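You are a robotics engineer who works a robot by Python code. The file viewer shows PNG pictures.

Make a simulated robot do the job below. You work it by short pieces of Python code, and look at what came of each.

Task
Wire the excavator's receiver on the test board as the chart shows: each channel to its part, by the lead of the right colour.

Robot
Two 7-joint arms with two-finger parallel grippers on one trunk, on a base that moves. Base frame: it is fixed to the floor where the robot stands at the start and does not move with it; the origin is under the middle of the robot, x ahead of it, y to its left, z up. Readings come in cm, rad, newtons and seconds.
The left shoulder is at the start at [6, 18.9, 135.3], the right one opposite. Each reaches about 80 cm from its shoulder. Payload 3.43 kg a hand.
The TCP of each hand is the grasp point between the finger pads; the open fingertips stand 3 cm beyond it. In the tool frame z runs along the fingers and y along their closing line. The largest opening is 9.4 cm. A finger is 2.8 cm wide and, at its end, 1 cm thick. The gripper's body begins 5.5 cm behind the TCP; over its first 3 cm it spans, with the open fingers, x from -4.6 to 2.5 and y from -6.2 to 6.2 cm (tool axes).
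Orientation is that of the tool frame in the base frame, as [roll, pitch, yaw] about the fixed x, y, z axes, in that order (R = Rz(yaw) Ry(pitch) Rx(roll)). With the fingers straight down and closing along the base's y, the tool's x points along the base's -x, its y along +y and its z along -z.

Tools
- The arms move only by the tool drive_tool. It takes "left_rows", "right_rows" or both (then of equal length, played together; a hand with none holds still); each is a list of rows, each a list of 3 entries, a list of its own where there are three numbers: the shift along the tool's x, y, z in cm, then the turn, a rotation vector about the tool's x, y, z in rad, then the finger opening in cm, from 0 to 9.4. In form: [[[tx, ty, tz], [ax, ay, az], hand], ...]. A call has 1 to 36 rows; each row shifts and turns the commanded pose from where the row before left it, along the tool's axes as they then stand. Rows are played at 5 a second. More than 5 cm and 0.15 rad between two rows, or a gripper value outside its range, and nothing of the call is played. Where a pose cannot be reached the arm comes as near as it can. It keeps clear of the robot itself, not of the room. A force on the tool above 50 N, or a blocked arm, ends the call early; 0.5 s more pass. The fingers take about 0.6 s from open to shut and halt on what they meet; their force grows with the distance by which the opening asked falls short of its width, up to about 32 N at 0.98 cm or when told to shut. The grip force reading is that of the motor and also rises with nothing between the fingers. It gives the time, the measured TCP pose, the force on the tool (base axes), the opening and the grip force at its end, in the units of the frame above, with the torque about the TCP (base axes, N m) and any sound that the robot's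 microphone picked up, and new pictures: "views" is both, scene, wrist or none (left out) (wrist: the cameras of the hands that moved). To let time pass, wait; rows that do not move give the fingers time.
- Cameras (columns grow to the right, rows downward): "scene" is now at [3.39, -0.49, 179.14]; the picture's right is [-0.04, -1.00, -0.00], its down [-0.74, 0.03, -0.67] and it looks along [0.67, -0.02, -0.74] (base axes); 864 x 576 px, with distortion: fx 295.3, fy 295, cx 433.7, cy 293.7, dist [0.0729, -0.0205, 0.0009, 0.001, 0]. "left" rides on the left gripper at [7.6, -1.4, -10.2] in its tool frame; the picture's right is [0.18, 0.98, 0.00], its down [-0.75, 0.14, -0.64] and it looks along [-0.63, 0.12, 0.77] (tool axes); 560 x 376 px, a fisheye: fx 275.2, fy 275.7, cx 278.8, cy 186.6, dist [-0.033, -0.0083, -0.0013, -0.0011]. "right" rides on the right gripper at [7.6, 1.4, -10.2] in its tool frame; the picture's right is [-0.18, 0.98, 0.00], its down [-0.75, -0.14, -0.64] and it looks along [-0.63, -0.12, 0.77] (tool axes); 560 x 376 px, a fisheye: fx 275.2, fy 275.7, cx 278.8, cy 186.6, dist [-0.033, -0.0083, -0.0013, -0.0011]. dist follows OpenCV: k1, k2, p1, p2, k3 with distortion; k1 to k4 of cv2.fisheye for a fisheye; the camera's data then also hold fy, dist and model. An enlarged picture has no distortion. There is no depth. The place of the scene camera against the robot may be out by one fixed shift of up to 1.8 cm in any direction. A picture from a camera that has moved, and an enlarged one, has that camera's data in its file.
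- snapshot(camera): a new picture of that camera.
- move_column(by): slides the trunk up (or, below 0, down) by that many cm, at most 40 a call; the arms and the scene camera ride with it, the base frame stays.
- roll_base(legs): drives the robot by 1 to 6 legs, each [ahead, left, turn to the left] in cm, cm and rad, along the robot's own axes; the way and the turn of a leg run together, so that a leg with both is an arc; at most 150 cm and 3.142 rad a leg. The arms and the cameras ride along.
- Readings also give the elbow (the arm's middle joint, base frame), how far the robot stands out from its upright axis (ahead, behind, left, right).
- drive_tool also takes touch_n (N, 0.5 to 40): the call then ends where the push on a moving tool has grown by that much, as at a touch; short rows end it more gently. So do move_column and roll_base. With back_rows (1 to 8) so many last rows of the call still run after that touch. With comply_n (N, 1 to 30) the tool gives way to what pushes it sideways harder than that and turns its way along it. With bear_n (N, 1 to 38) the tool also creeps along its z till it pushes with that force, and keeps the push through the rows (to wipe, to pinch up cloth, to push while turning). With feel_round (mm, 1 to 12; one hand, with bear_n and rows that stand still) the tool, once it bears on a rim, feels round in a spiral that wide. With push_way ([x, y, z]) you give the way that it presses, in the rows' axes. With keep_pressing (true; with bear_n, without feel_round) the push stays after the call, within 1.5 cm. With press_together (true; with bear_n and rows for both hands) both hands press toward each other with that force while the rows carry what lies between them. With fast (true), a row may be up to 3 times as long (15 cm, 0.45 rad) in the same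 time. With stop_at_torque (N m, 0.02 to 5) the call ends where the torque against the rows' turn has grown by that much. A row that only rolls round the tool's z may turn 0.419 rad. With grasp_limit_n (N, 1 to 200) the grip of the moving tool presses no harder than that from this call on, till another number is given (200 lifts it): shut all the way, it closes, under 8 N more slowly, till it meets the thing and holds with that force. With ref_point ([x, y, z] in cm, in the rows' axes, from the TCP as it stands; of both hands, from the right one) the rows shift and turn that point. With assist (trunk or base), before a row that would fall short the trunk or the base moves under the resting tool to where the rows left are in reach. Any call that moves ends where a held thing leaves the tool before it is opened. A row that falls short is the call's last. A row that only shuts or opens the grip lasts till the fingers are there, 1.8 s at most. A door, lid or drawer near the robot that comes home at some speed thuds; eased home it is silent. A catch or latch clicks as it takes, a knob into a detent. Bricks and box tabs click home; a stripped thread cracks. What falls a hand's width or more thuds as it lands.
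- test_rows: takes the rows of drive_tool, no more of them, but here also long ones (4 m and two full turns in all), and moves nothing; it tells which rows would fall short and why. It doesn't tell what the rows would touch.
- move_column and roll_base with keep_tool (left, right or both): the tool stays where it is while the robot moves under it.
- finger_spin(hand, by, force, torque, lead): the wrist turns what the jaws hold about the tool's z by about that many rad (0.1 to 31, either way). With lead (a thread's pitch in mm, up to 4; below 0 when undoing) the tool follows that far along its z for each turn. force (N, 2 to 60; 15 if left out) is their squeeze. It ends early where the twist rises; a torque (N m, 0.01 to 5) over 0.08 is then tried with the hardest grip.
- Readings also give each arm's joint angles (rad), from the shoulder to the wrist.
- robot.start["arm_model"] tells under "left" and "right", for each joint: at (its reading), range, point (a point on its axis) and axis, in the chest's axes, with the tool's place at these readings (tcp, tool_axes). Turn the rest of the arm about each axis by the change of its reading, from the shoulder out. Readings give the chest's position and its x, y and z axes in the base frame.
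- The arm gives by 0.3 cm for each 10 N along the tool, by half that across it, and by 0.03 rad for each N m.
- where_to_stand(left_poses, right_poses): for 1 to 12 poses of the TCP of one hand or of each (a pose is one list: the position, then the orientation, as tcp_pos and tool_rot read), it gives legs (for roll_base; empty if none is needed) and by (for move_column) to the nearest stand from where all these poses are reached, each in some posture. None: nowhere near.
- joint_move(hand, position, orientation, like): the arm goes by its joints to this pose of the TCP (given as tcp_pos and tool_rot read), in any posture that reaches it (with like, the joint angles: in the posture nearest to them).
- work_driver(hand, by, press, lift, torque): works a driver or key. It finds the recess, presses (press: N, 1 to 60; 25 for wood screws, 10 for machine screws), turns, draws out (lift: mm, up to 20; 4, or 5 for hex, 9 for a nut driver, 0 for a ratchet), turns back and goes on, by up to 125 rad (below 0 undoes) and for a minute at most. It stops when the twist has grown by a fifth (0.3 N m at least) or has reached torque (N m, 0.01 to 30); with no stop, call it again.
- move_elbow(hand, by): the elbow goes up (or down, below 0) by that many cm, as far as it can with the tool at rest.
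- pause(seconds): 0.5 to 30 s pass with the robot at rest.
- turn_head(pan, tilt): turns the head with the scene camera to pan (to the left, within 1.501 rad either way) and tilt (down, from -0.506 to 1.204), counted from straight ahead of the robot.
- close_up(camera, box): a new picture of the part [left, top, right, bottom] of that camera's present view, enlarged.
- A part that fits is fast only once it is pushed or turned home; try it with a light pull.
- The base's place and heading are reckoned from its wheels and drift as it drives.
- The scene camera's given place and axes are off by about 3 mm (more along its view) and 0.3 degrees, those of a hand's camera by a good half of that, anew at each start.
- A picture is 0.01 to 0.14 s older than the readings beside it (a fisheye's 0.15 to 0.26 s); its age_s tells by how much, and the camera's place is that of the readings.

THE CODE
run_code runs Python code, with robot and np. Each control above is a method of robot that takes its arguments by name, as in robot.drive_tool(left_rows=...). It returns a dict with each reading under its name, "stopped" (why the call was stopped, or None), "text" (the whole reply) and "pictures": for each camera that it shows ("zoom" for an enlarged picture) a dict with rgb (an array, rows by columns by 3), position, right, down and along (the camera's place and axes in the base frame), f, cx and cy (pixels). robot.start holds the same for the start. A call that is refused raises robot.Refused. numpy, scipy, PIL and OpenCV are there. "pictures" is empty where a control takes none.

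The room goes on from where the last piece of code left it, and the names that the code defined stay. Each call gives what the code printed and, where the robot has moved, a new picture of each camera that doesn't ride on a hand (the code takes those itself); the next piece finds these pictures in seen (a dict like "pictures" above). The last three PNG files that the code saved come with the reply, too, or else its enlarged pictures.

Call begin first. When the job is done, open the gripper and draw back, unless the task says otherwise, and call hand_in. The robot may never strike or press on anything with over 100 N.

Request:
begin()

```text
The code runs in /workdir/runs/start0.
t: 0.0
left_tcp_pos: [41.34, 0.5, 105.22]
left_tool_rot: [3.141, -0.002, 3.142]
left_force: [0.5, -0.7, -0.3]
left_torque: [0.0, -0.02, 0.01]
left_gripper_width: 9.39
left_gripper_force: 0.1
left_joint angles: [-0.478, 0.754, 0.417, 1.609, 0.0, 0.361, 0.478]
left_elbow: [29.85, 6.54, 149.84]
right_tcp_pos: [31.08, -27.34, 109.42]
right_tool_rot: [-3.141, -0.002, 3.141]
right_force: [0.0, -0.4, 0.0]
right_torque: [-0.01, 0.0, 0.01]
right_gripper_width: 9.37
right_gripper_force: 0.0
right_joint angles: [0.321, 0.374, 0.564, 2.122, 0.0, 0.08, -0.323]
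right_elbow: [25.58, -25.5, 156.73]
trunk travel left (down, up): [-92.5, 6.5]
robot x, y, heading: [-0.02, -0.01, 0.001]
stands out: [46.7, 23.0, 27.6, 33.5]
chest position: [0.28, -0.2, 135.29]
chest axes: [[1.0, 0.0, -0.0016], [0.0, 1.0, 0.0009], [0.0016, -0.0009, 1.0]]
head pan, tilt: [-0.037, 0.833]
at 0 s; pictures: scene
```

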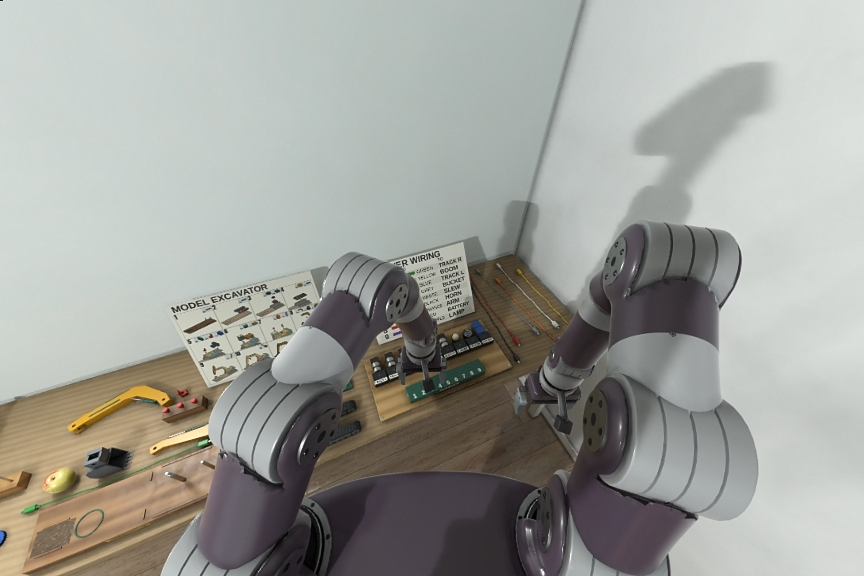

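```python
from PIL import Image
import cv2
print(robot.start.keys())
print(robot.start['arm_model'])
def save(p,name):
    Image.fromarray(p['rgb']).save(name)
r=robot.close_up(camera='scene',box=[350,220,580,440])
save(r['pictures']['zoom'],'a.png')
print({k:v for k,v in r['pictures']['zoom'].items() if k!='rgb'})
r=robot.snapshot(camera='left'); save(r['pictures']['left'],'b.png')
print({k:v for k,v in r['pictures']['left'].items() if k!='rgb'})
r=robot.snapshot(camera='right'); save(r['pictures']['right'],'c.png')
```

```text
dict_keys(['stopped', 'text', 't', 'left_tcp_pos', 'left_tool_rot', 'left_force', 'left_torque', 'left_gripper_width', 'left_gripper_force', 'left_joint angles', 'left_elbow', 'right_tcp_pos', 'right_tool_rot', 'right_force', 'right_torque', 'right_gripper_width', 'right_gripper_force', 'right_joint angles', 'right_elbow', 'trunk travel left (down, up)', 'robot x, y, heading', 'stands out', 'chest position', 'chest axes', 'head pan, tilt', 'pictures', 'arm_model'])
{'left': {'at': [-0.47822, 0.75468, 0.41678, 1.6085, -0.0007, 0.36111, 0.47892], 'range': [[-2.25147, 2.25147], [-0.31416, 2.70526], [-0.45379, 1.65806], [0.03491, 2.56563], [-2.86234, 2.86234], [-2.00713, 0.95993], [-3.00197, 3.00197]], 'point': [[5.8, 19.0, -9.97], [5.78, 19.0, 0.03], [15.42, 14.01, 11.62], [29.6, 6.66, 14.62], [35.21, 3.75, 7.77], [41.01, 0.74, -9.43], [41.03, 0.73, -16.43]], 'axis': [[-0.0016, 0.0009, 1.0], [0.4603, 0.8878, -0.0001], [0.4603, 0.8878, -0.0001], [0.4603, 0.8878, -0.0001], [-0.3155, 0.1636, 0.9347], [0.4609, 0.8874, 0.0002], [-0.0021, 0.0008, 1.0]], 'slides': [False, False, False, False, False, False, False], 'tcp': [41.05, 0.72, -29.93], 'tool_axes': [[-1.0, 0.0, -0.0021], [0.0, 1.0, -0.0008], [0.0021, -0.0008, -1.0]]}, 'right': {'at': [0.32132, 0.37367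, 0.56426, 2.12232, 0.00087, 0.08116, -0.32219], 'range': [[-2.25147, 2.25147], [-0.31416, 2.70526], [-0.45379, 1.65806], [0.03491, 2.56563], [-2.86234, 2.86234], [-2.00713, 0.95993], [-3.00197, 3.00197]], 'point': [[5.8, -18.77, -9.93], [5.78, -18.76, 0.07], [11.26, -20.58, 14.86], [25.34, -25.26, 21.48], [29.3, -26.59, 13.14], [30.75, -27.07, -5.19], [30.77, -27.08, -12.19]], 'axis': [[0.0016, -0.0009, -1.0], [0.3158, 0.9488, -0.0004], [0.3158, 0.9488, -0.0004], [0.3158, 0.9488, -0.0004], [0.0788, -0.0266, -0.9965], [0.3166, 0.9486, -0.0003], [0.002, -0.001, -1.0]], 'slides': [False, False, False, False, False, False, False], 'tcp': [30.79, -27.09, -25.69], 'tool_axes': [[-1.0, -0.0001, -0.002], [-0.0001, 1.0, -0.001], [0.002, -0.001, -1.0]]}}
{'position': array([  3.39,  -0.49, 179.14]), 'right': array([-3.640e-02, -9.993e-01, -8.000e-04]), 'down': array([-0.7399,  0.0275, -0.6722]), 'along': array([ 0.6717, -0.0239, -0.7404]), 'f': 783.0, 'cx': 351.7, 'cy': 194.6, 'age_s': 0.122}
{'position': array([ 33.82,  -0.94, 115.42]), 'right': array([-0.1845,  0.9828,  0.0031]), 'down': array([0.7542, 0.1395, 0.6416]), 'along': array([ 0.6302,  0.1207, -0.767 ]), 'f': 275.2, 'cx': 278.8, 'cy': 186.6, 'fy': 275.7, 'dist': array([-0.033 , -0.0083, -0.0013, -0.0011]), 'model': 'fisheye', 'age_s': 0.192}
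at 0 s; pictures: a.png, b.png, c.png
```

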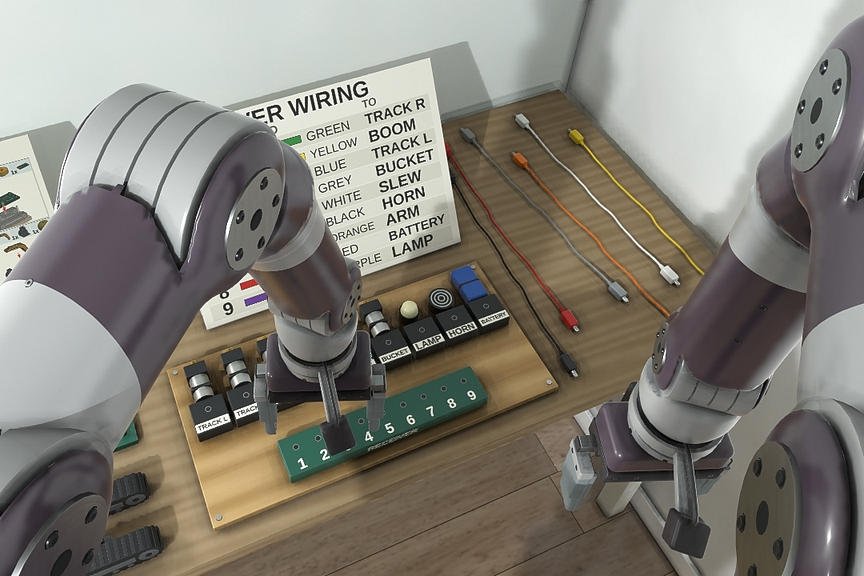

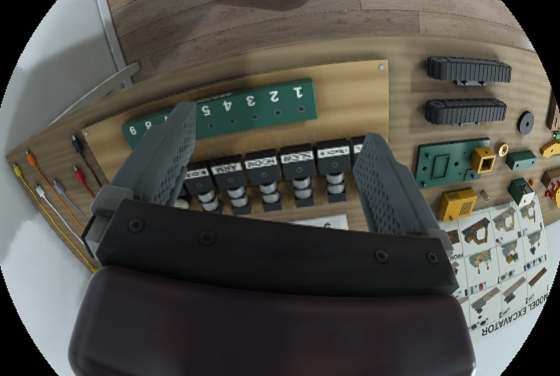

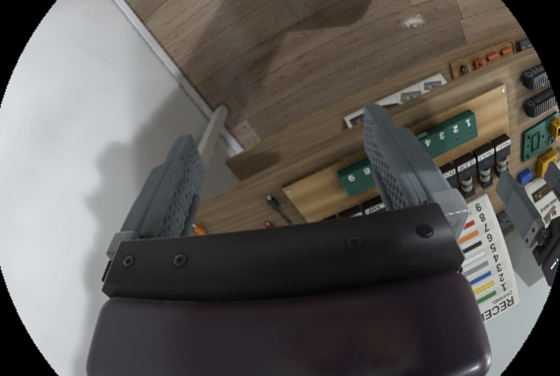

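```python
r=robot.close_up(camera='scene',box=[0,360,260,576])
save(r['pictures']['zoom'],'a.png')
r=robot.close_up(camera='scene',box=[450,240,590,380])
save(r['pictures']['zoom'],'b.png')
r=robot.close_up(camera='scene',box=[150,260,400,460])
save(r['pictures']['zoom'],'c.png')
```

```text
at 0 s; pictures: a.png, b.png, c.png
```

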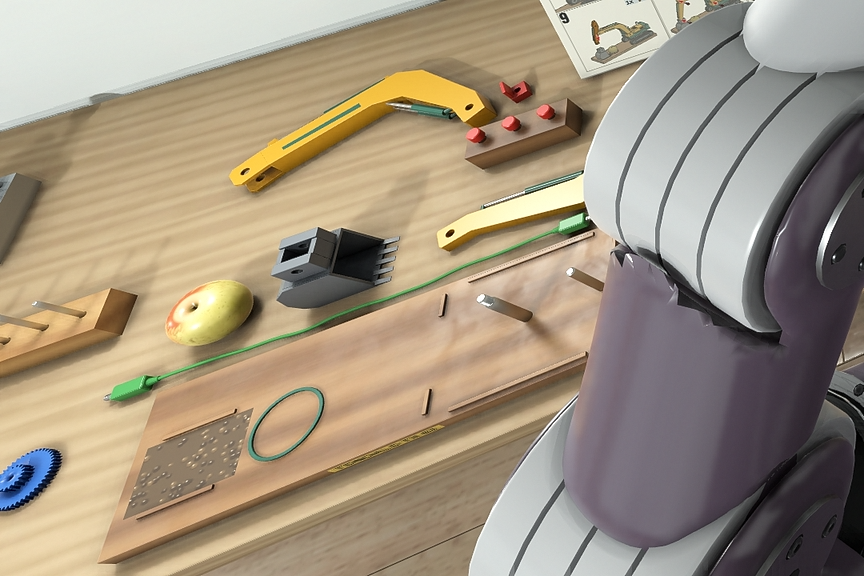

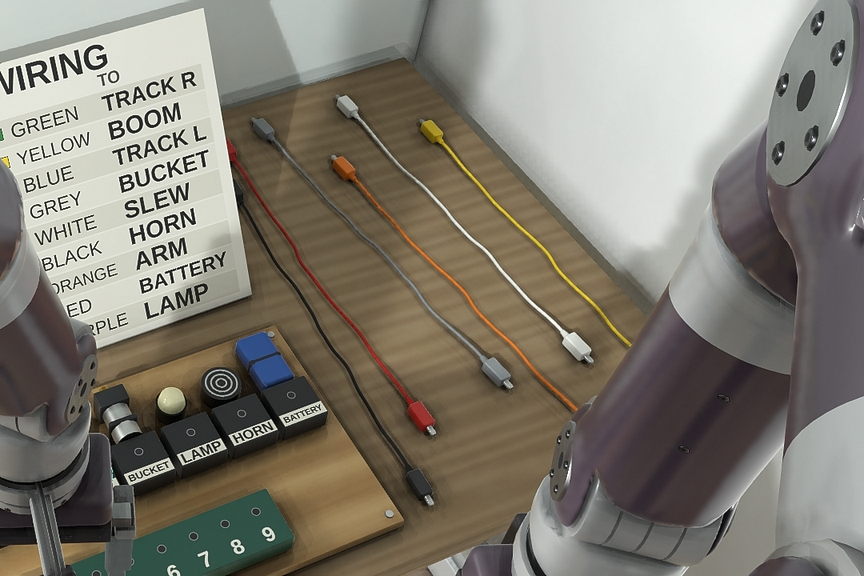

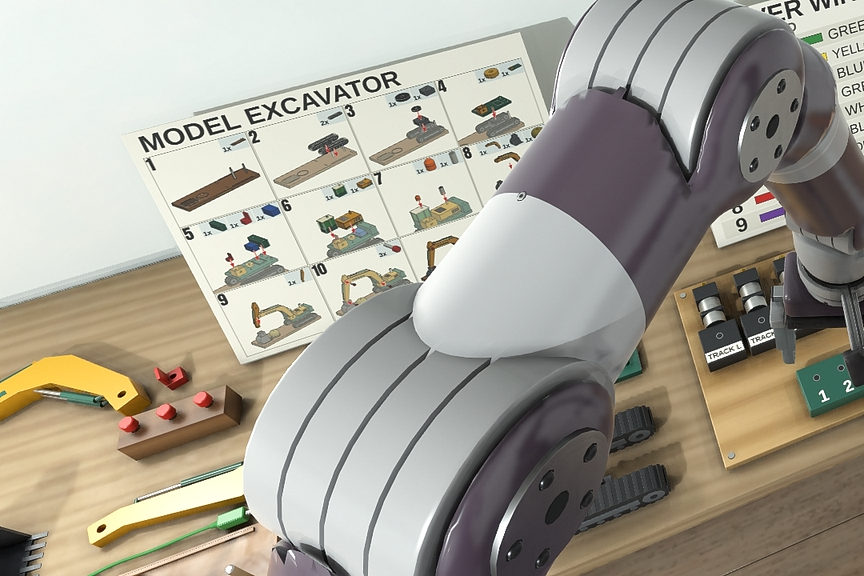

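```python
r=robot.turn_head(pan=1.2,tilt=0.75)
save(r['pictures']['scene'],'a.png')
print(r['text'])
r=robot.turn_head(pan=-1.2,tilt=0.9)
save(r['pictures']['scene'],'b.png')
r=robot.turn_head(pan=0.8,tilt=0.9)
```

```text
t: 1.8
left_tcp_pos: [41.35, 0.51, 105.24]
left_tool_rot: [3.141, -0.002, 3.142]
left_force: [-0.8, 0.3, 0.6]
left_torque: [0.0, 0.03, -0.01]
left_gripper_width: 9.39
left_gripper_force: 0.0
left_joint angles: [-0.478, 0.756, 0.415, 1.607, -0.002, 0.363, 0.48]
left_elbow: [29.85, 6.54, 149.84]
right_tcp_pos: [31.1, -27.33, 109.42]
right_tool_rot: [3.141, -0.002, 3.141]
right_force: [0.0, 0.5, 0.5]
right_torque: [-0.01, 0.02, 0.02]
right_gripper_width: 9.37
right_gripper_force: 0.1
right_joint angles: [0.321, 0.375, 0.564, 2.121, 0.003, 0.084, -0.325]
right_elbow: [25.58, -25.5, 156.73]
trunk travel left (down, up): [-92.5, 6.5]
robot x, y, heading: [-0.02, -0.01, 0.001]
stands out: [46.7, 23.0, 27.6, 33.5]
chest position: [0.29, -0.2, 135.29]
chest axes: [[1.0, 0.0, -0.0016], [0.0, 1.0, 0.0009], [0.0016, -0.0009, 1.0]]
head pan, tilt: [1.201, 0.75]
at 7 s; pictures: scene, a.png, b.png
```

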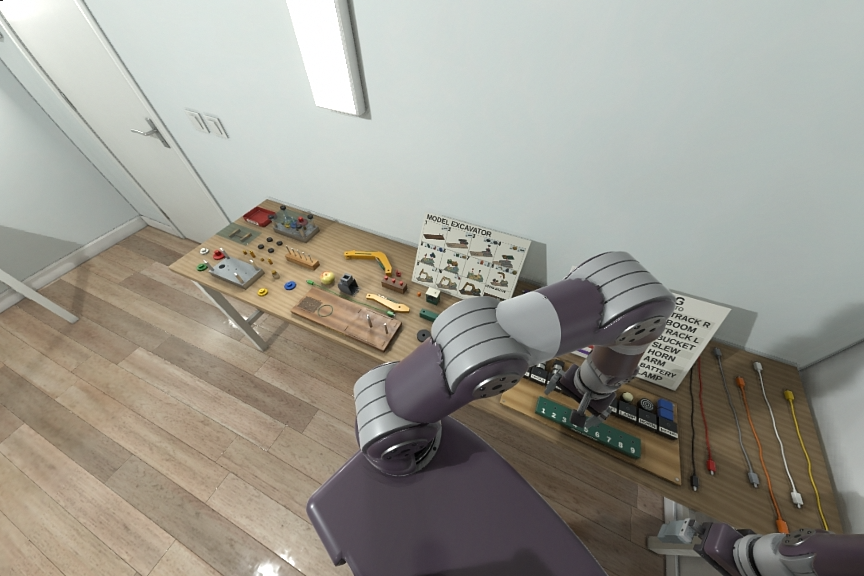

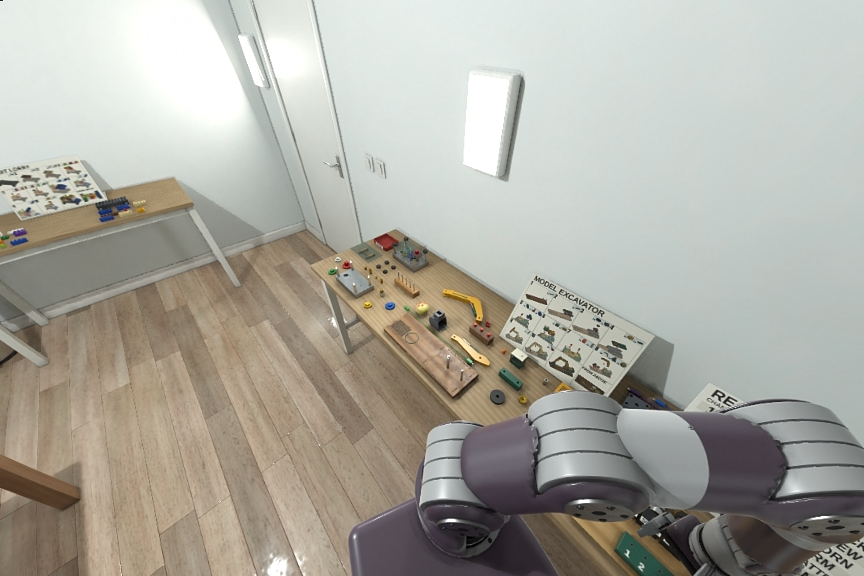

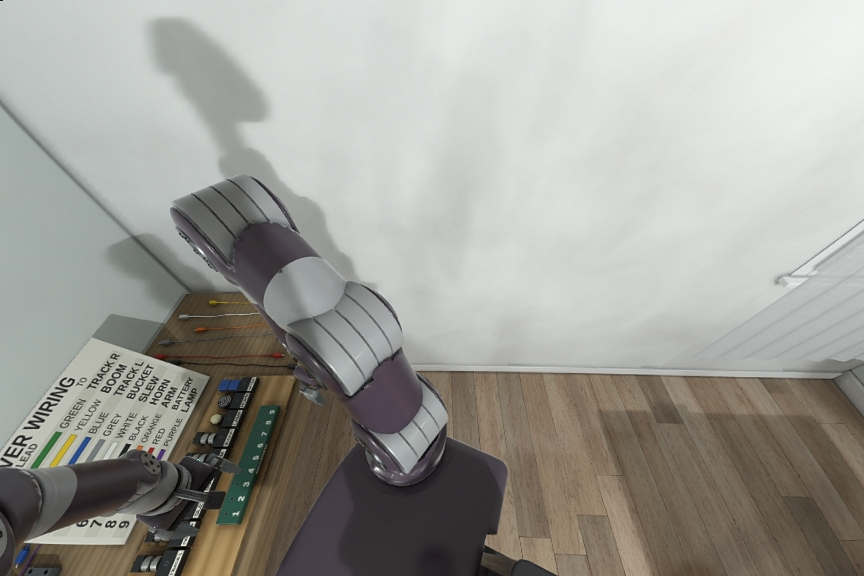

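```python
from scipy.spatial.transform import Rotation as Rot
import time, json, pickle
np.set_printoptions(precision=2,suppress=True,linewidth=150)
S={'last':r}
def upd(r):
    if 'left_tcp_pos' in r: S['last']=r
    return r
def pose(h,r=None):
    r=r or S['last']
    return np.array(r[h+'_tcp_pos'],float), Rot.from_euler('xyz',r[h+'_tool_rot']).as_matrix()
def eul(R): return Rot.from_matrix(R).as_euler('xyz').tolist()
def rows_to(p0,R0,p1,R1,g,step=4.0,astep=0.13,nmin=1):
    rv=Rot.from_matrix(R0.T@R1).as_rotvec()
    n=max(nmin,int(np.ceil(np.linalg.norm(p1-p0)/step)),int(np.ceil(np.linalg.norm(rv)/astep)))
    rows=[];R=R0.copy();d=(p1-p0)/n
    for i in range(n):
        rows.append([(R.T@d).tolist(),(rv/n).tolist(),float(g)])
        R=R@Rot.from_rotvec(rv/n).as_matrix()
    return rows
def ray(pic,uv):
    uv=np.array(uv,float).reshape(-1,1,2)
    K=np.array([[pic['f'],0,pic['cx']],[0,pic.get('fy',pic['f']),pic['cy']],[0,0,1]])
    if 'dist' in pic and pic['dist'] is not None:
        if pic.get('model')=='fisheye':
            n=cv2.fisheye.undistortPoints(uv,K,np.array(pic['dist'],float).reshape(4,1))
        else:
            n=cv2.undistortPoints(uv,K,np.array(pic['dist'],float))
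    else:
        n=cv2.undistortPoints(uv,K,None)
    n=n.reshape(-1,2)
    d=n[:,:1]*pic['right']+n[:,1:]*pic['down']+pic['along']
    return d/np.linalg.norm(d,axis=1,keepdims=True)
def proj(pic,P):
    P=np.array(P,float).reshape(-1,3)-pic['position']
    X=np.stack([P@pic['right'],P@pic['down'],P@pic['along']],1)
    K=np.array([[pic['f'],0,pic['cx']],[0,pic.get('fy',pic['f']),pic['cy']],[0,0,1]])
    if 'dist' in pic and pic['dist'] is not None:
        if pic.get('model')=='fisheye':
            u,_=cv2.fisheye.projectPoints(X.reshape(-1,1,3),np.zeros(3),np.zeros(3),K,np.array(pic['dist'],float).reshape(4,1))
        else:
            u,_=cv2.projectPoints(X,np.zeros(3),np.zeros(3),K,np.array(pic['dist'],float))
    else:
        u,_=cv2.projectPoints(X,np.zeros(3),np.zeros(3),K,None)
    return u.reshape(-1,2)
def onz(pic,uv,z):
    d=ray(pic,uv);o=pic['position']
    return o+d*((z-o[2])/d[:,2:3])
def tri(obs):
    A=np.zeros((3,3));b=np.zeros(3);L=[]
    for pic,uv in obs:
        d=ray(pic,uv)[0];M=np.eye(3)-np.outer(d,d);A+=M;b+=M@pic['position'];L.append((M,pic['position']))
    P=np.linalg.solve(A,b)
    return P,[round(float(np.linalg.norm(M@(P-o))),3) for M,o in L]
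st=robot.start['pictures']['scene']
print({k:v for k,v in st.items() if k!='rgb'})
rl=robot.snapshot(camera='left')['pictures']['left']
rr=robot.snapshot(camera='right')['pictures']['right']
print(tri([(rl,(382,67)),(st,(380.5,418.5)),(rr,(503,87))]))
p,R=pose('left')
rows=rows_to(p,R,np.array([30,35,115.]),R,9.4)
print(robot.test_rows(left_rows=rows)['text'])
```

```text
{'position': array([  3.39,  -0.49, 179.14]), 'right': array([-0.04, -1.  , -0.  ]), 'down': array([-0.74,  0.03, -0.67]), 'along': array([ 0.67, -0.02, -0.74]), 'f': 295.3, 'cx': 433.7, 'cy': 293.7, 'fy': 295.0, 'dist': array([ 0.07, -0.02,  0.  ,  0.  ,  0.  ]), 'model': 'radial', 'age_s': 0.122}
(array([39.63, 15.33, 79.52]), [0.514, 0.337, 0.26])
every row is in reach
at 7 s; pictures: scene
```

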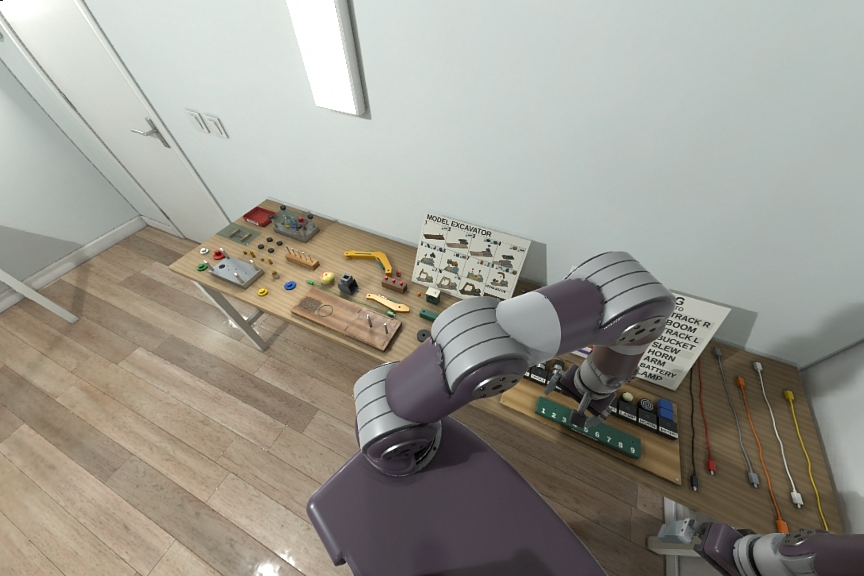

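```python
p,R=pose('left')
rows=rows_to(p,R,np.array([10,48,110.]),Rot.from_euler('z',1.0).as_matrix()@R,9.4)
print(robot.test_rows(left_rows=rows)['text'])
r=upd(robot.drive_tool(left_rows=rows))
print(r['text'])
r=upd(robot.turn_head(pan=0.2,tilt=0.95))
sc1=r['pictures']['scene']
```

```text
left hand would fall short: row 9, 10, 11, 12, 13, 14, 15 (row 9: the arm would meet the robot's body; short by 3.9 cm and 0.07 rad; another posture of the arm reaches the last pose; with assist the robot looks for a place from which the rows are in reach)
t: 9.7
left_tcp_pos: [24.61, 25.92, 107.7]
left_tool_rot: [-3.141, -0.003, -2.609]
left_force: [0.7, -0.8, -0.3]
left_torque: [0.0, 0.0, 0.01]
left_gripper_width: 9.39
left_gripper_force: 0.0
left_joint angles: [0.367, 0.365, 0.695, 2.26, -0.009, -0.176, 0.176]
left_elbow: [25.79, 26.33, 155.62]
left hand out of reach, approached as far as the arm can: row 9 (row 9: the arm would meet the robot's body; short by 3.8 cm and 0.07 rad)
right_tcp_pos: [31.24, -27.14, 109.38]
right_tool_rot: [3.141, -0.002, 3.141]
right_force: [0.0, 0.0, 0.1]
right_torque: [0.02, -0.04, -0.01]
right_gripper_width: 9.37
right_gripper_force: 0.1
right_joint angles: [0.321, 0.379, 0.602, 2.089, 0.005, 0.073, -0.326]
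right_elbow: [25.87, -25.45, 156.71]
left joints allow a turn about the tool's z of: [0.0, -2.793]
trunk travel left (down, up): [-92.5, 6.5]
robot x, y, heading: [-0.02, -0.01, 0.001]
stands out: [36.1, 23.0, 32.4, 33.4]
chest position: [0.15, 0.04, 136.01]
chest axes: [[1.0, 0.0, -0.0012], [0.0, 1.0, 0.0], [0.0012, 0.0, 1.0]]
head pan, tilt: [0.798, 0.899]
at 11 s; pictures: scene
```

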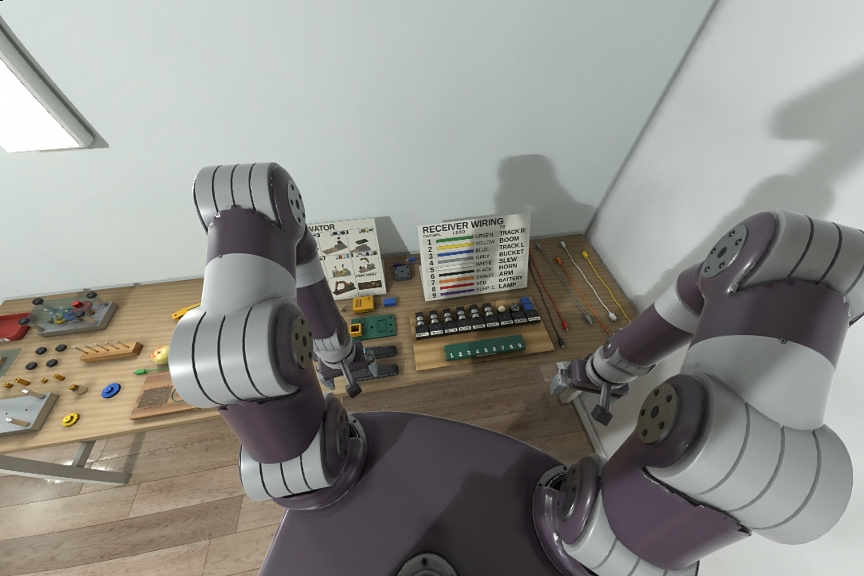

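```python
def zoom(cam,box,name=None):
    p=robot.close_up(camera=cam,box=[int(b) for b in box])['pictures']['zoom']
    if name: save(p,name)
    return p
z1=zoom('scene',[400,205,550,305],'a.png')
z2=zoom('scene',[405,285,560,385],'b.png')
z3=zoom('scene',[350,235,440,295],'c.png')
```

```text
at 11 s; pictures: a.png, b.png, c.png
```

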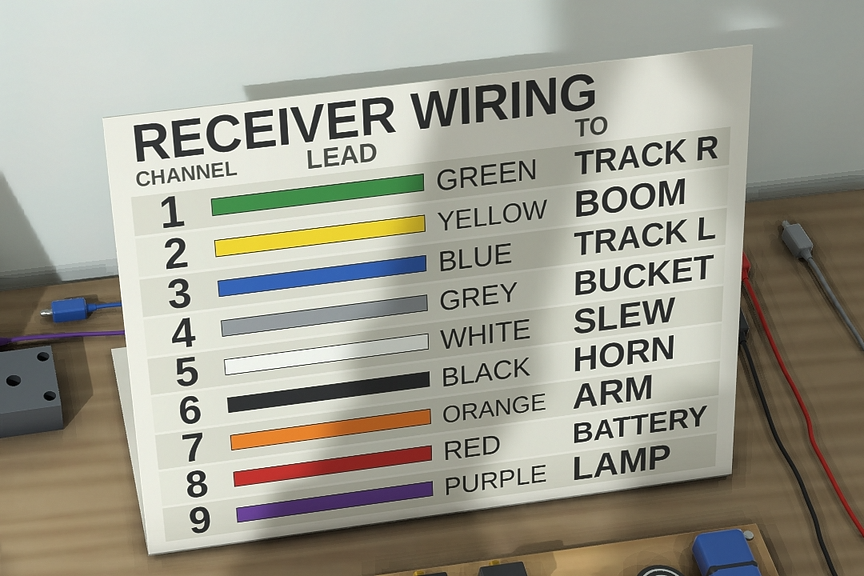

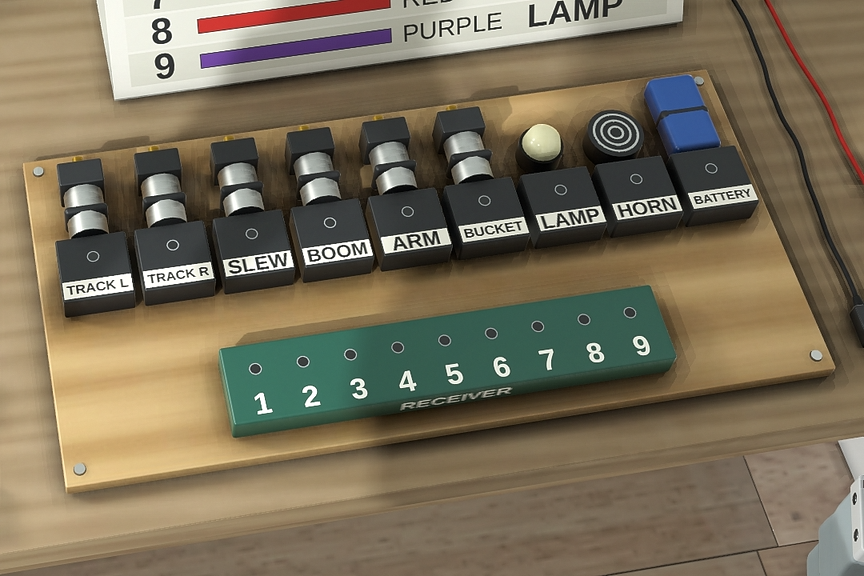

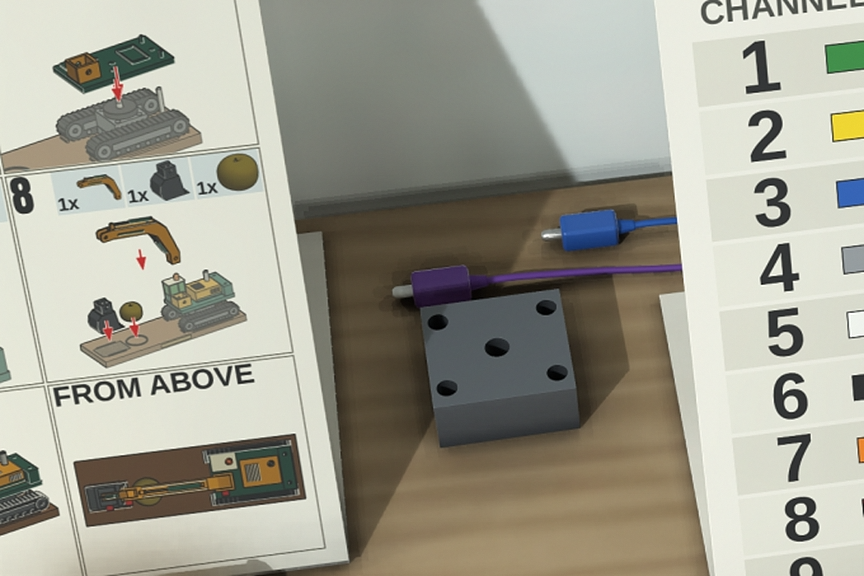

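```python
print('board corners',onz(z2,[(24,163),(67,491),(834,370),(706,69)],79.3))
rec_uv=[(255,369),(303,362),(350,355),(398,348),(444,341),(491,334),(538,327),(584,320),(630,313)]
par_uv=[(93,256),(173,245),(251,234),(329,223),(407,212),(484,201),(560,190),(636,179),(711,168)]
print(onz(z2,rec_uv,82)); print(onz(z2,par_uv,82))
print('chart bottom',onz(z1,[(149,554),(731,475)],78))
print('blue,purple',onz(z3,[(590,230),(440,285),(500,340)],79))
print('wall',onz(z3,[(300,218),(665,180)],78))
print('table corner',onz(sc1,[(587,235),(640,320),(0,455),(400,388)],78))
print('leads',onz(sc1,[(561,343),(565,326),(588,319),(613,317),(585,254),(563,244),(558,260),(539,247)],78.7))
```

```text
board corners [[ 61.14  23.64  79.3 ]
 [ 38.49  15.11  79.3 ]
 [ 56.38 -31.69  79.3 ]
 [ 78.99 -23.22  79.3 ]]
[[ 47.65   4.98  82.  ]
 [ 48.73   2.09  82.  ]
 [ 49.81  -0.75  82.  ]
 [ 50.9   -3.68  82.  ]
 [ 51.98  -6.49  82.  ]
 [ 53.07  -9.38  82.  ]
 [ 54.17 -12.29  82.  ]
 [ 55.26 -15.15  82.  ]
 [ 56.36 -18.03  82.  ]]
[[ 53.47  16.81  82.  ]
 [ 55.33  11.8   82.  ]
 [ 57.19   6.89  82.  ]
 [ 59.06   1.93  82.  ]
 [ 60.95  -3.07  82.  ]
 [ 62.84  -8.05  82.  ]
 [ 64.74 -13.01  82.  ]
 [ 66.65 -18.02  82.  ]
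 [ 68.57 -23.    82.  ]]
chart bottom [[ 68.57  18.76  78.  ]
 [ 84.03 -21.69  78.  ]]
blue,purple [[89.21 29.73 79.  ]
 [84.49 35.73 79.  ]
 [81.82 32.13 79.  ]]
wall [[88.05 43.78 78.  ]
 [93.96 27.26 78.  ]]
table corner [[121.53 -48.62  78.  ]
 [ 76.73 -63.75  78.  ]
 [ -8.43 127.98  78.  ]
 [ 32.1   19.49  78.  ]]
leads [[ 60.05 -34.17  78.7 ]
 [ 67.7  -35.98  78.7 ]
 [ 72.69 -44.6   78.7 ]
 [ 75.56 -53.82  78.7 ]
 [107.85 -46.4   78.7 ]
 [112.51 -37.18  78.7 ]
 [101.83 -34.64  78.7 ]
 [108.45 -26.44  78.7 ]]
at 11 s; pictures: none, as the robot has not moved
```

```python
r=upd(robot.roll_base(legs=[[0,0,0.363]]))
print(r['text'])
r=upd(robot.turn_head(pan=0.0,tilt=0.95))
sc2=r['pictures']['scene']
```

```text
t: 12.8
left_tcp_pos: [13.97, 32.95, 107.82]
left_tool_rot: [3.142, -0.004, -2.249]
left_force: [0.2, 0.0, -0.2]
left_torque: [-0.01, -0.01, -0.01]
left_gripper_width: 9.39
left_gripper_force: 0.0
left_joint angles: [0.367, 0.365, 0.695, 2.26, -0.01, -0.175, 0.176]
left_elbow: [14.69, 33.74, 155.5]
right_tcp_pos: [38.88, -14.46, 109.45]
right_tool_rot: [3.14, -0.002, -2.783]
right_force: [1.2, -0.2, 0.1]
right_torque: [-0.02, 0.01, 0.0]
right_gripper_width: 9.37
right_gripper_force: 0.1
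right_joint angles: [0.321, 0.379, 0.602, 2.089, 0.003, 0.073, -0.325]
right_elbow: [33.11, -14.86, 156.74]
trunk travel left (down, up): [-93.2, 5.8]
robot x, y, heading: [0.08, 0.08, 0.367]
stands out: [36.1, 26.5, 32.4, 33.4]
chest position: [0.16, 0.05, 136.01]
chest axes: [[0.9359, 0.3524, -0.0012], [-0.3524, 0.9359, 0.0003], [0.0012, 0.0001, 1.0]]
head pan, tilt: [0.202, 0.949]
at 14 s; pictures: scene
```

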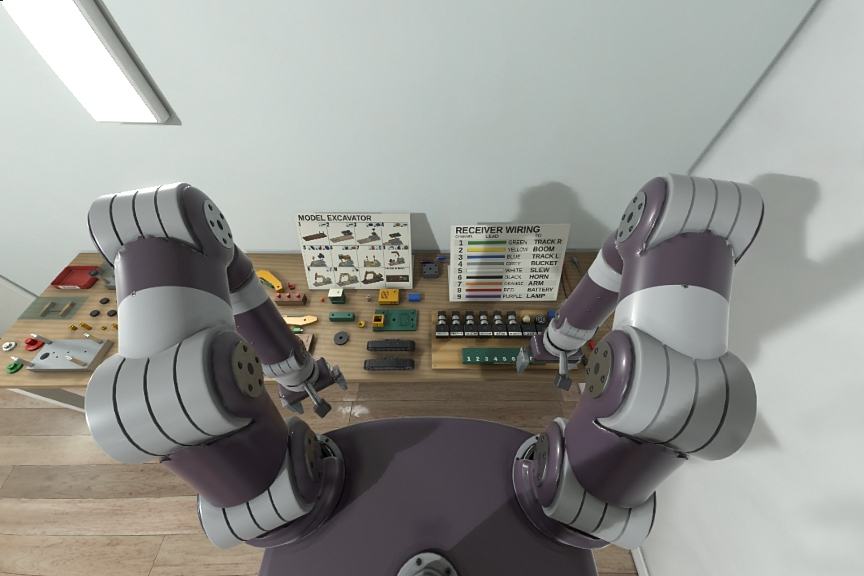

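```python
Tm=Rot.from_euler('z',0.363).as_matrix()
def pose(h,r=None):
    r=r or S['last']
    return Tm.T@np.array(r[h+'_tcp_pos'],float), Tm.T@Rot.from_euler('xyz',r[h+'_tool_rot']).as_matrix()
def T(pic):
    if pic.get('T'): return pic
    q=dict(pic)
    for k in ('position','right','down','along'): q[k]=Tm.T@np.array(pic[k],float)
    q['T']=True
    return q
def zoom(cam,box,name=None):
    p=T(robot.close_up(camera=cam,box=[int(b) for b in box])['pictures']['zoom'])
    if name: save(p,name)
    return p
def snap(cam,name=None):
    p=T(robot.snapshot(camera=cam)['pictures'][cam])
    if name: save(p,name)
    return p
z1,z2,z3,sc1,sc2=[T(x) for x in (z1,z2,z3,sc1,sc2)]
r=upd(robot.roll_base(legs=[[0,-25,0]]))
print(r['text'])
sc3=T(r['pictures']['scene'])
z4=zoom('scene',[350,295,510,385],'a.png')
z5=zoom('scene',[335,240,405,290],'b.png')
```

```text
t: 16.2
left_tcp_pos: [22.94, 8.89, 107.87]
left_tool_rot: [3.142, -0.004, -2.249]
left_force: [0.1, 0.0, 0.4]
left_torque: [-0.03, 0.0, -0.01]
left_gripper_width: 9.39
left_gripper_force: 0.0
left_joint angles: [0.365, 0.365, 0.695, 2.26, -0.009, -0.175, 0.175]
left_elbow: [23.9, 9.79, 155.48]
right_tcp_pos: [47.84, -38.52, 109.2]
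right_tool_rot: [3.14, -0.001, -2.781]
right_force: [0.7, 0.5, -0.1]
right_torque: [0.0, -0.02, 0.0]
right_gripper_width: 9.37
right_gripper_force: 0.0
right_joint angles: [0.321, 0.379, 0.602, 2.087, 0.007, 0.073, -0.328]
right_elbow: [42.26, -38.61, 156.77]
trunk travel left (down, up): [-93.2, 5.8]
robot x, y, heading: [8.77, -23.81, 0.363]
stands out: [36.1, 26.5, 32.2, 33.5]
chest position: [9.21, -23.9, 136.0]
chest axes: [[0.9357, 0.3528, -0.0012], [-0.3528, 0.9357, 0.0011], [0.0015, -0.0006, 1.0]]
head pan, tilt: [-0.002, 0.949]
at 16 s; pictures: scene, a.png, b.png
```

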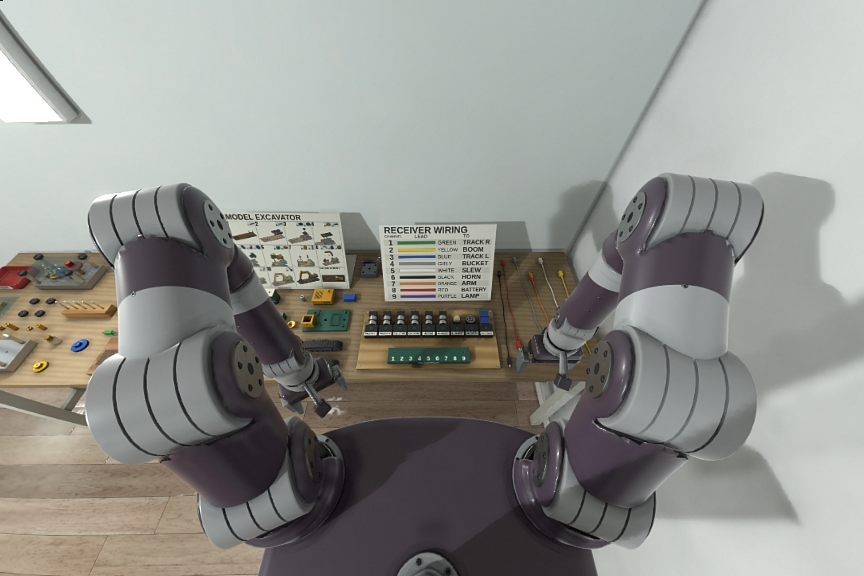

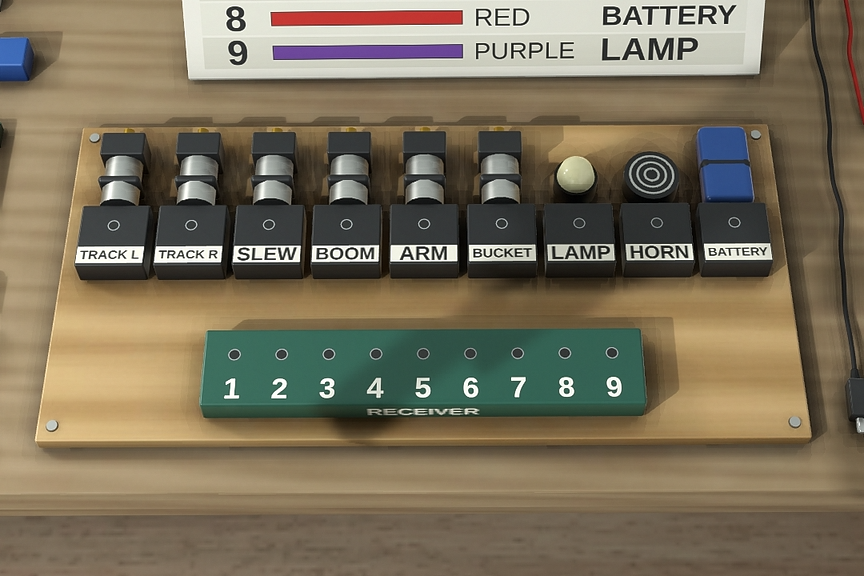

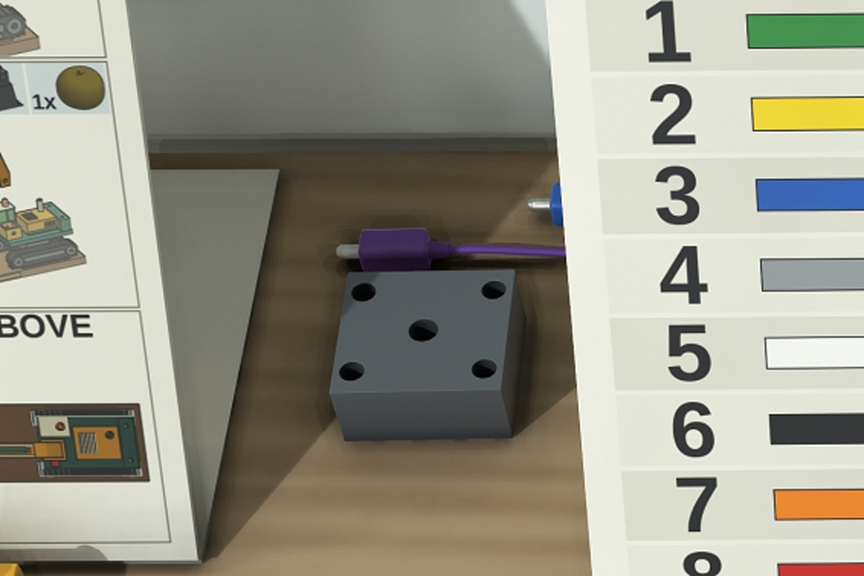

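```python
rec4=[(234,354.5),(281.5,354.5),(329,354),(376,354),(423,353.5),(470.5,353),(517.5,353),(565,353),(612,352.5)]
par4=[(113.5,225),(191,225),(269,224.5),(346.5,224.5),(424,224),(502,224),(579,223.5),(657,223),(734,222.5)]
for a,b in zip(rec_uv+par_uv,rec4+par4): print(tri([(z2,a),(z4,b)]))
for a,b in [((38,171),(95,138)),((80,469),(52,425)),((816,356),(795,422)),((699,81),(756,135))]: print('screw',tri([(z2,a),(z4,b)]))
print('purple tip',tri([(z3,(393,293)),(z5,(336,252))]))
print('blue tip',tri([(z3,(541,236)),(z5,(528,205))]))
print('block',tri([(z3,(497,347)),(z5,(424,330))]),tri([(z3,(441,446)),(z5,(344,440))]),tri([(z3,(579,428)),(z5,(512,437))]),tri([(z3,(420,305)),(z5,(347,272))]))
print('chart L foot',tri([(z3,(324,232)),(z5,(279,169))]))
print('chart TL',tri([(z1,(104,118)),(sc3,(378.5,225))]),'TR',tri([(z1,(753,44)),(sc3,(497,224))]))
print('chart BL',tri([(z1,(149,554)),(z4,(189,79))]),'BR',tri([(z1,(731,475)),(z4,(759,74))]))
AM=robot.start['arm_model']
def fk(h,q,full=False):
    m=AM[h];R=np.eye(3);t=np.zeros(3);pts=[];axs=[]
    for i in range(7):
        a=np.array(m['axis'][i]);a=a/np.linalg.norm(a);p=np.array(m['point'][i])
        pts.append(R@p+t);axs.append(R@a)
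        Ri=Rot.from_rotvec(a*(q[i]-m['at'][i])).as_matrix()
        t=R@(p-Ri@p)+t;R=R@Ri
    P=R@np.array(m['tcp'])+t;Rt=R@np.array(m['tool_axes']).T
    return (P,Rt,np.array(pts),np.array(axs)) if full else (P,Rt)
def chest(r=None):
    r=r or S['last']
    return Tm.T@np.array(r['chest position']),Tm.T@np.array(r['chest axes']).T
for h in ('left','right'):
    c,C=chest();P,Rt=fk(h,S['last'][h+'_joint angles']);print(c+C@P,pose(h)[0],Rot.from_matrix((C@Rt).T@pose(h)[1]).magnitude())
```

```text
(array([ 45.4 , -11.97,  84.18]), [0.06, 0.06])
(array([ 45.39, -14.99,  84.18]), [0.062, 0.062])
(array([ 45.47, -18.  ,  84.02]), [0.075, 0.075])
(array([ 45.36, -21.01,  84.24]), [0.076, 0.076])
(array([ 45.44, -23.99,  84.09]), [0.084, 0.084])
(array([ 45.44, -27.02,  84.1 ]), [0.097, 0.097])
(array([ 45.36, -30.  ,  84.27]), [0.093, 0.093])
(array([ 45.4 , -33.03,  84.16]), [0.086, 0.086])
(array([ 45.38, -36.01,  84.23]), [0.094, 0.094])
(array([54.81, -3.19, 84.18]), [0.043, 0.043])
(array([54.73, -8.4 , 84.27]), [0.048, 0.048])
(array([ 54.9 , -13.58,  83.96]), [0.06, 0.06])
(array([ 54.91, -18.78,  83.92]), [0.056, 0.056])
(array([ 54.84, -23.99,  84.05]), [0.068, 0.068])
(array([ 54.87, -29.23,  83.98]), [0.058, 0.058])
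(array([ 54.82, -34.39,  84.09]), [0.061, 0.061])
(array([ 54.82, -39.62,  84.12]), [0.064, 0.064])
(array([ 54.73, -44.75,  84.32]), [0.062, 0.062])
screw (array([63.17, -0.47, 81.85]), [0.015, 0.015])
screw (array([41.61, -0.5 , 82.04]), [0.064, 0.064])
screw (array([ 41.61, -47.56,  81.97]), [0.099, 0.099])
screw (array([ 62.99, -47.5 ,  82.12]), [0.072, 0.072])
purple tip (array([89.33,  5.47, 81.5 ]), [0.018, 0.018])
blue tip (array([91.95, -1.51, 81.22]), [0.022, 0.022])
block (array([83.87,  1.14, 83.32]), [0.023, 0.023]) (array([80.7 ,  4.12, 80.88]), [0.005, 0.005]) (array([81.04, -1.96, 80.55]), [0.039, 0.039]) (array([86.47,  4.25, 83.65]), [0.022, 0.022])
chart L foot (array([93.76,  8.33, 81.31]), [0.051, 0.051])
chart TL (array([ 83.14,  -6.51, 107.74]), [0.063, 0.063]) TR (array([ 83.9 , -48.44, 107.3 ]), [0.071, 0.071])
chart BL (array([68.65, -6.57, 81.18]), [0.027, 0.027]) BR (array([ 68.78, -48.51,  81.25]), [0.106, 0.106])
[ 24.44   0.35 107.88] [ 24.6    0.17 107.87] 0.0013095286274331034
[ 30.97 -52.78 109.52] [ 31.04 -53.   109.2 ] 0.0026297739269260465
at 16 s; pictures: none, as the robot has not moved
```

```python
def ori(psi,th,cam='under',roll=0):
    psi,th=np.radians(psi),np.radians(th)
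    z=np.array([np.sin(th)*np.cos(psi),np.sin(th)*np.sin(psi),-np.cos(th)])
    x=np.array([np.cos(th)*np.cos(psi),np.cos(th)*np.sin(psi),np.sin(th)])
    if cam=='under': x=-x
    R=np.stack([x,np.cross(z,x),z],1)
    return R@Rot.from_euler('z',np.radians(roll)).as_matrix()
G={'left':9.4,'right':9.4}
def brief(r,hs=('left','right')):
    s='t=%.1f stopped=%s'%(r['t'],r['stopped'])
    for h in hs:
        p,R=pose(h,r)
        s+='\n %s p=%s z=%s x=%s F=%s w=%.2f gf=%.1f q=%s'%(h,p,R[:,2],R[:,0],Tm.T@np.array(r[h+'_force']),r[h+'_gripper_width'],r[h+'_gripper_force'],np.array(r[h+'_joint angles']))
    known=('t:','left_','right_','trunk travel','robot x','stands out','chest ','head pan','left joints allow','right joints allow')
    for l in r['text'].split('\n'):
        if l.strip() and not l.startswith(known): s+='\n !! '+l
    print(s)
def path_rows(h,wps,g=None,step=4.0,astep=0.13):
    p,R=pose(h);rows=[]
    g=G[h] if g is None else g
    for w in wps:
        p1=np.array(w[0],float) if w[0] is not None else p
        R1=w[1] if len(w)>1 and w[1] is not None else R
        rows+=rows_to(p,R,p1,R1,g,step,astep);p,R=p1,R1
    return rows
def go(h,wps,g=None,step=4.0,astep=0.13,test=True,quiet=False,**kw):
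    rows=path_rows(h,wps,g,step,astep)
    if test:
        tr=rows if len(rows)<=36 else path_rows(h,wps,g,40,1.0)
        t=robot.test_rows(**{h+'_rows':tr})['text']
        if 'every row is in reach' not in t:
            print('NOT MOVED:',t); raise RuntimeError('reach')
    if g is not None: G[h]=g
    for i in range(0,len(rows),36):
        r=upd(robot.drive_tool(**{h+'_rows':rows[i:i+36]},**kw))
        if r['stopped']: break
    if not quiet or r['stopped']: brief(r,(h,))
    return r
def canreach(h,wps):
    return robot.test_rows(**{h+'_rows':path_rows(h,wps,None,40,1.0)})['text']
def jmove(h,p,R,like=None):
    kw=dict(hand=h,position=(Tm@np.array(p,float)).tolist(),orientation=eul(Tm@R))
    if like is not None: kw['like']=[float(x) for x in like]
    r=upd(robot.joint_move(**kw));brief(r,(h,));return r
P=np.array([42,-22,125.]);d=P-sc3['position'];d/=np.linalg.norm(d)
y=d;z=np.array([0,1,0.]);z-=y*(z@y);z/=np.linalg.norm(z);x=np.cross(y,z)
Rv=np.stack([x,y,z],1);print(Rv)
Rv2=np.stack([-x,-y,z],1)
print(canreach('right',[([42,-40,120],ori(45,45)),(P,Rv)]))
print(canreach('right',[([42,-40,120],ori(45,45)),(P,Rv2)]))
```

```text
[[ 0.81  0.59 -0.03]
 [-0.    0.06  1.  ]
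 [ 0.59 -0.8   0.05]]
right hand would fall short: row 3, 4, 5 (row 3: joint 2, 7 at its end (1 is at the shoulder); short by 3.7 cm and 0.524 rad; another posture of the arm reaches the last pose; with assist the robot looks for a place from which the rows are in reach)
right hand would fall short: row 3, 4 (row 3: joint 6 at its end (1 is at the shoulder); short by 2.6 cm and 0.192 rad; another posture of the arm reaches the last pose; with assist the robot looks for a place from which the rows are in reach)
at 16 s; pictures: scene
```

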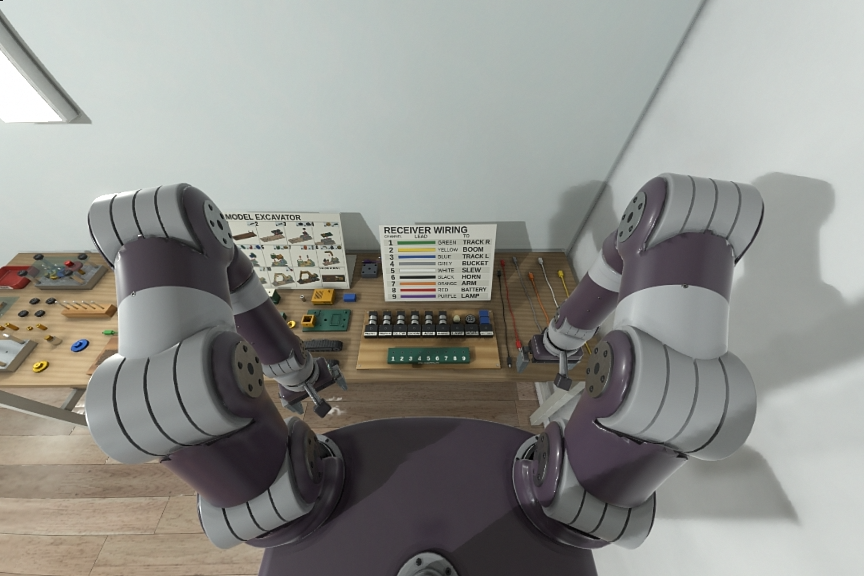

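```python
RNG=np.array(AM['left']['range'])
for h in ('left','right'):
    P0,R0,pts,axs=fk(h,np.zeros(7),True);print(h,P0,R0,pts,axs,sep='\n')
```

```text
left
[ 5.67 19.08 79.33]
[[ 1.  0. -0.]
 [-0.  1.  0.]
 [ 0. -0.  1.]]
[[ 5.8  19.   -9.97]
 [ 5.78 19.    0.03]
 [ 5.76 19.02 15.91]
 [ 9.21 19.04 31.79]
 [ 5.72 19.04 40.43]
 [ 5.7  19.06 58.83]
 [ 5.68 19.07 65.83]]
[[-0.  0.  1.]
 [ 0.  1. -0.]
 [ 0.  1. -0.]
 [ 0.  1. -0.]
 [ 0. -0. -1.]
 [ 0.  1. -0.]
 [ 0. -0. -1.]]
right
[  5.65 -18.68  79.37]
[[ 1.  0. -0.]
 [-0.  1.  0.]
 [ 0. -0.  1.]]
[[  5.8  -18.77  -9.93]
 [  5.78 -18.76   0.07]
 [  5.76 -18.75  15.95]
 [  9.2  -18.73  31.83]
 [  5.72 -18.73  40.48]
 [  5.69 -18.7   58.87]
 [  5.67 -18.7   65.87]]
[[ 0. -0. -1.]
 [-0.  1. -0.]
 [-0.  1. -0.]
 [-0.  1. -0.]
 [-0.  0.  1.]
 [ 0.  1. -0.]
 [-0.  0.  1.]]
at 16 s; pictures: none, as the robot has not moved
```

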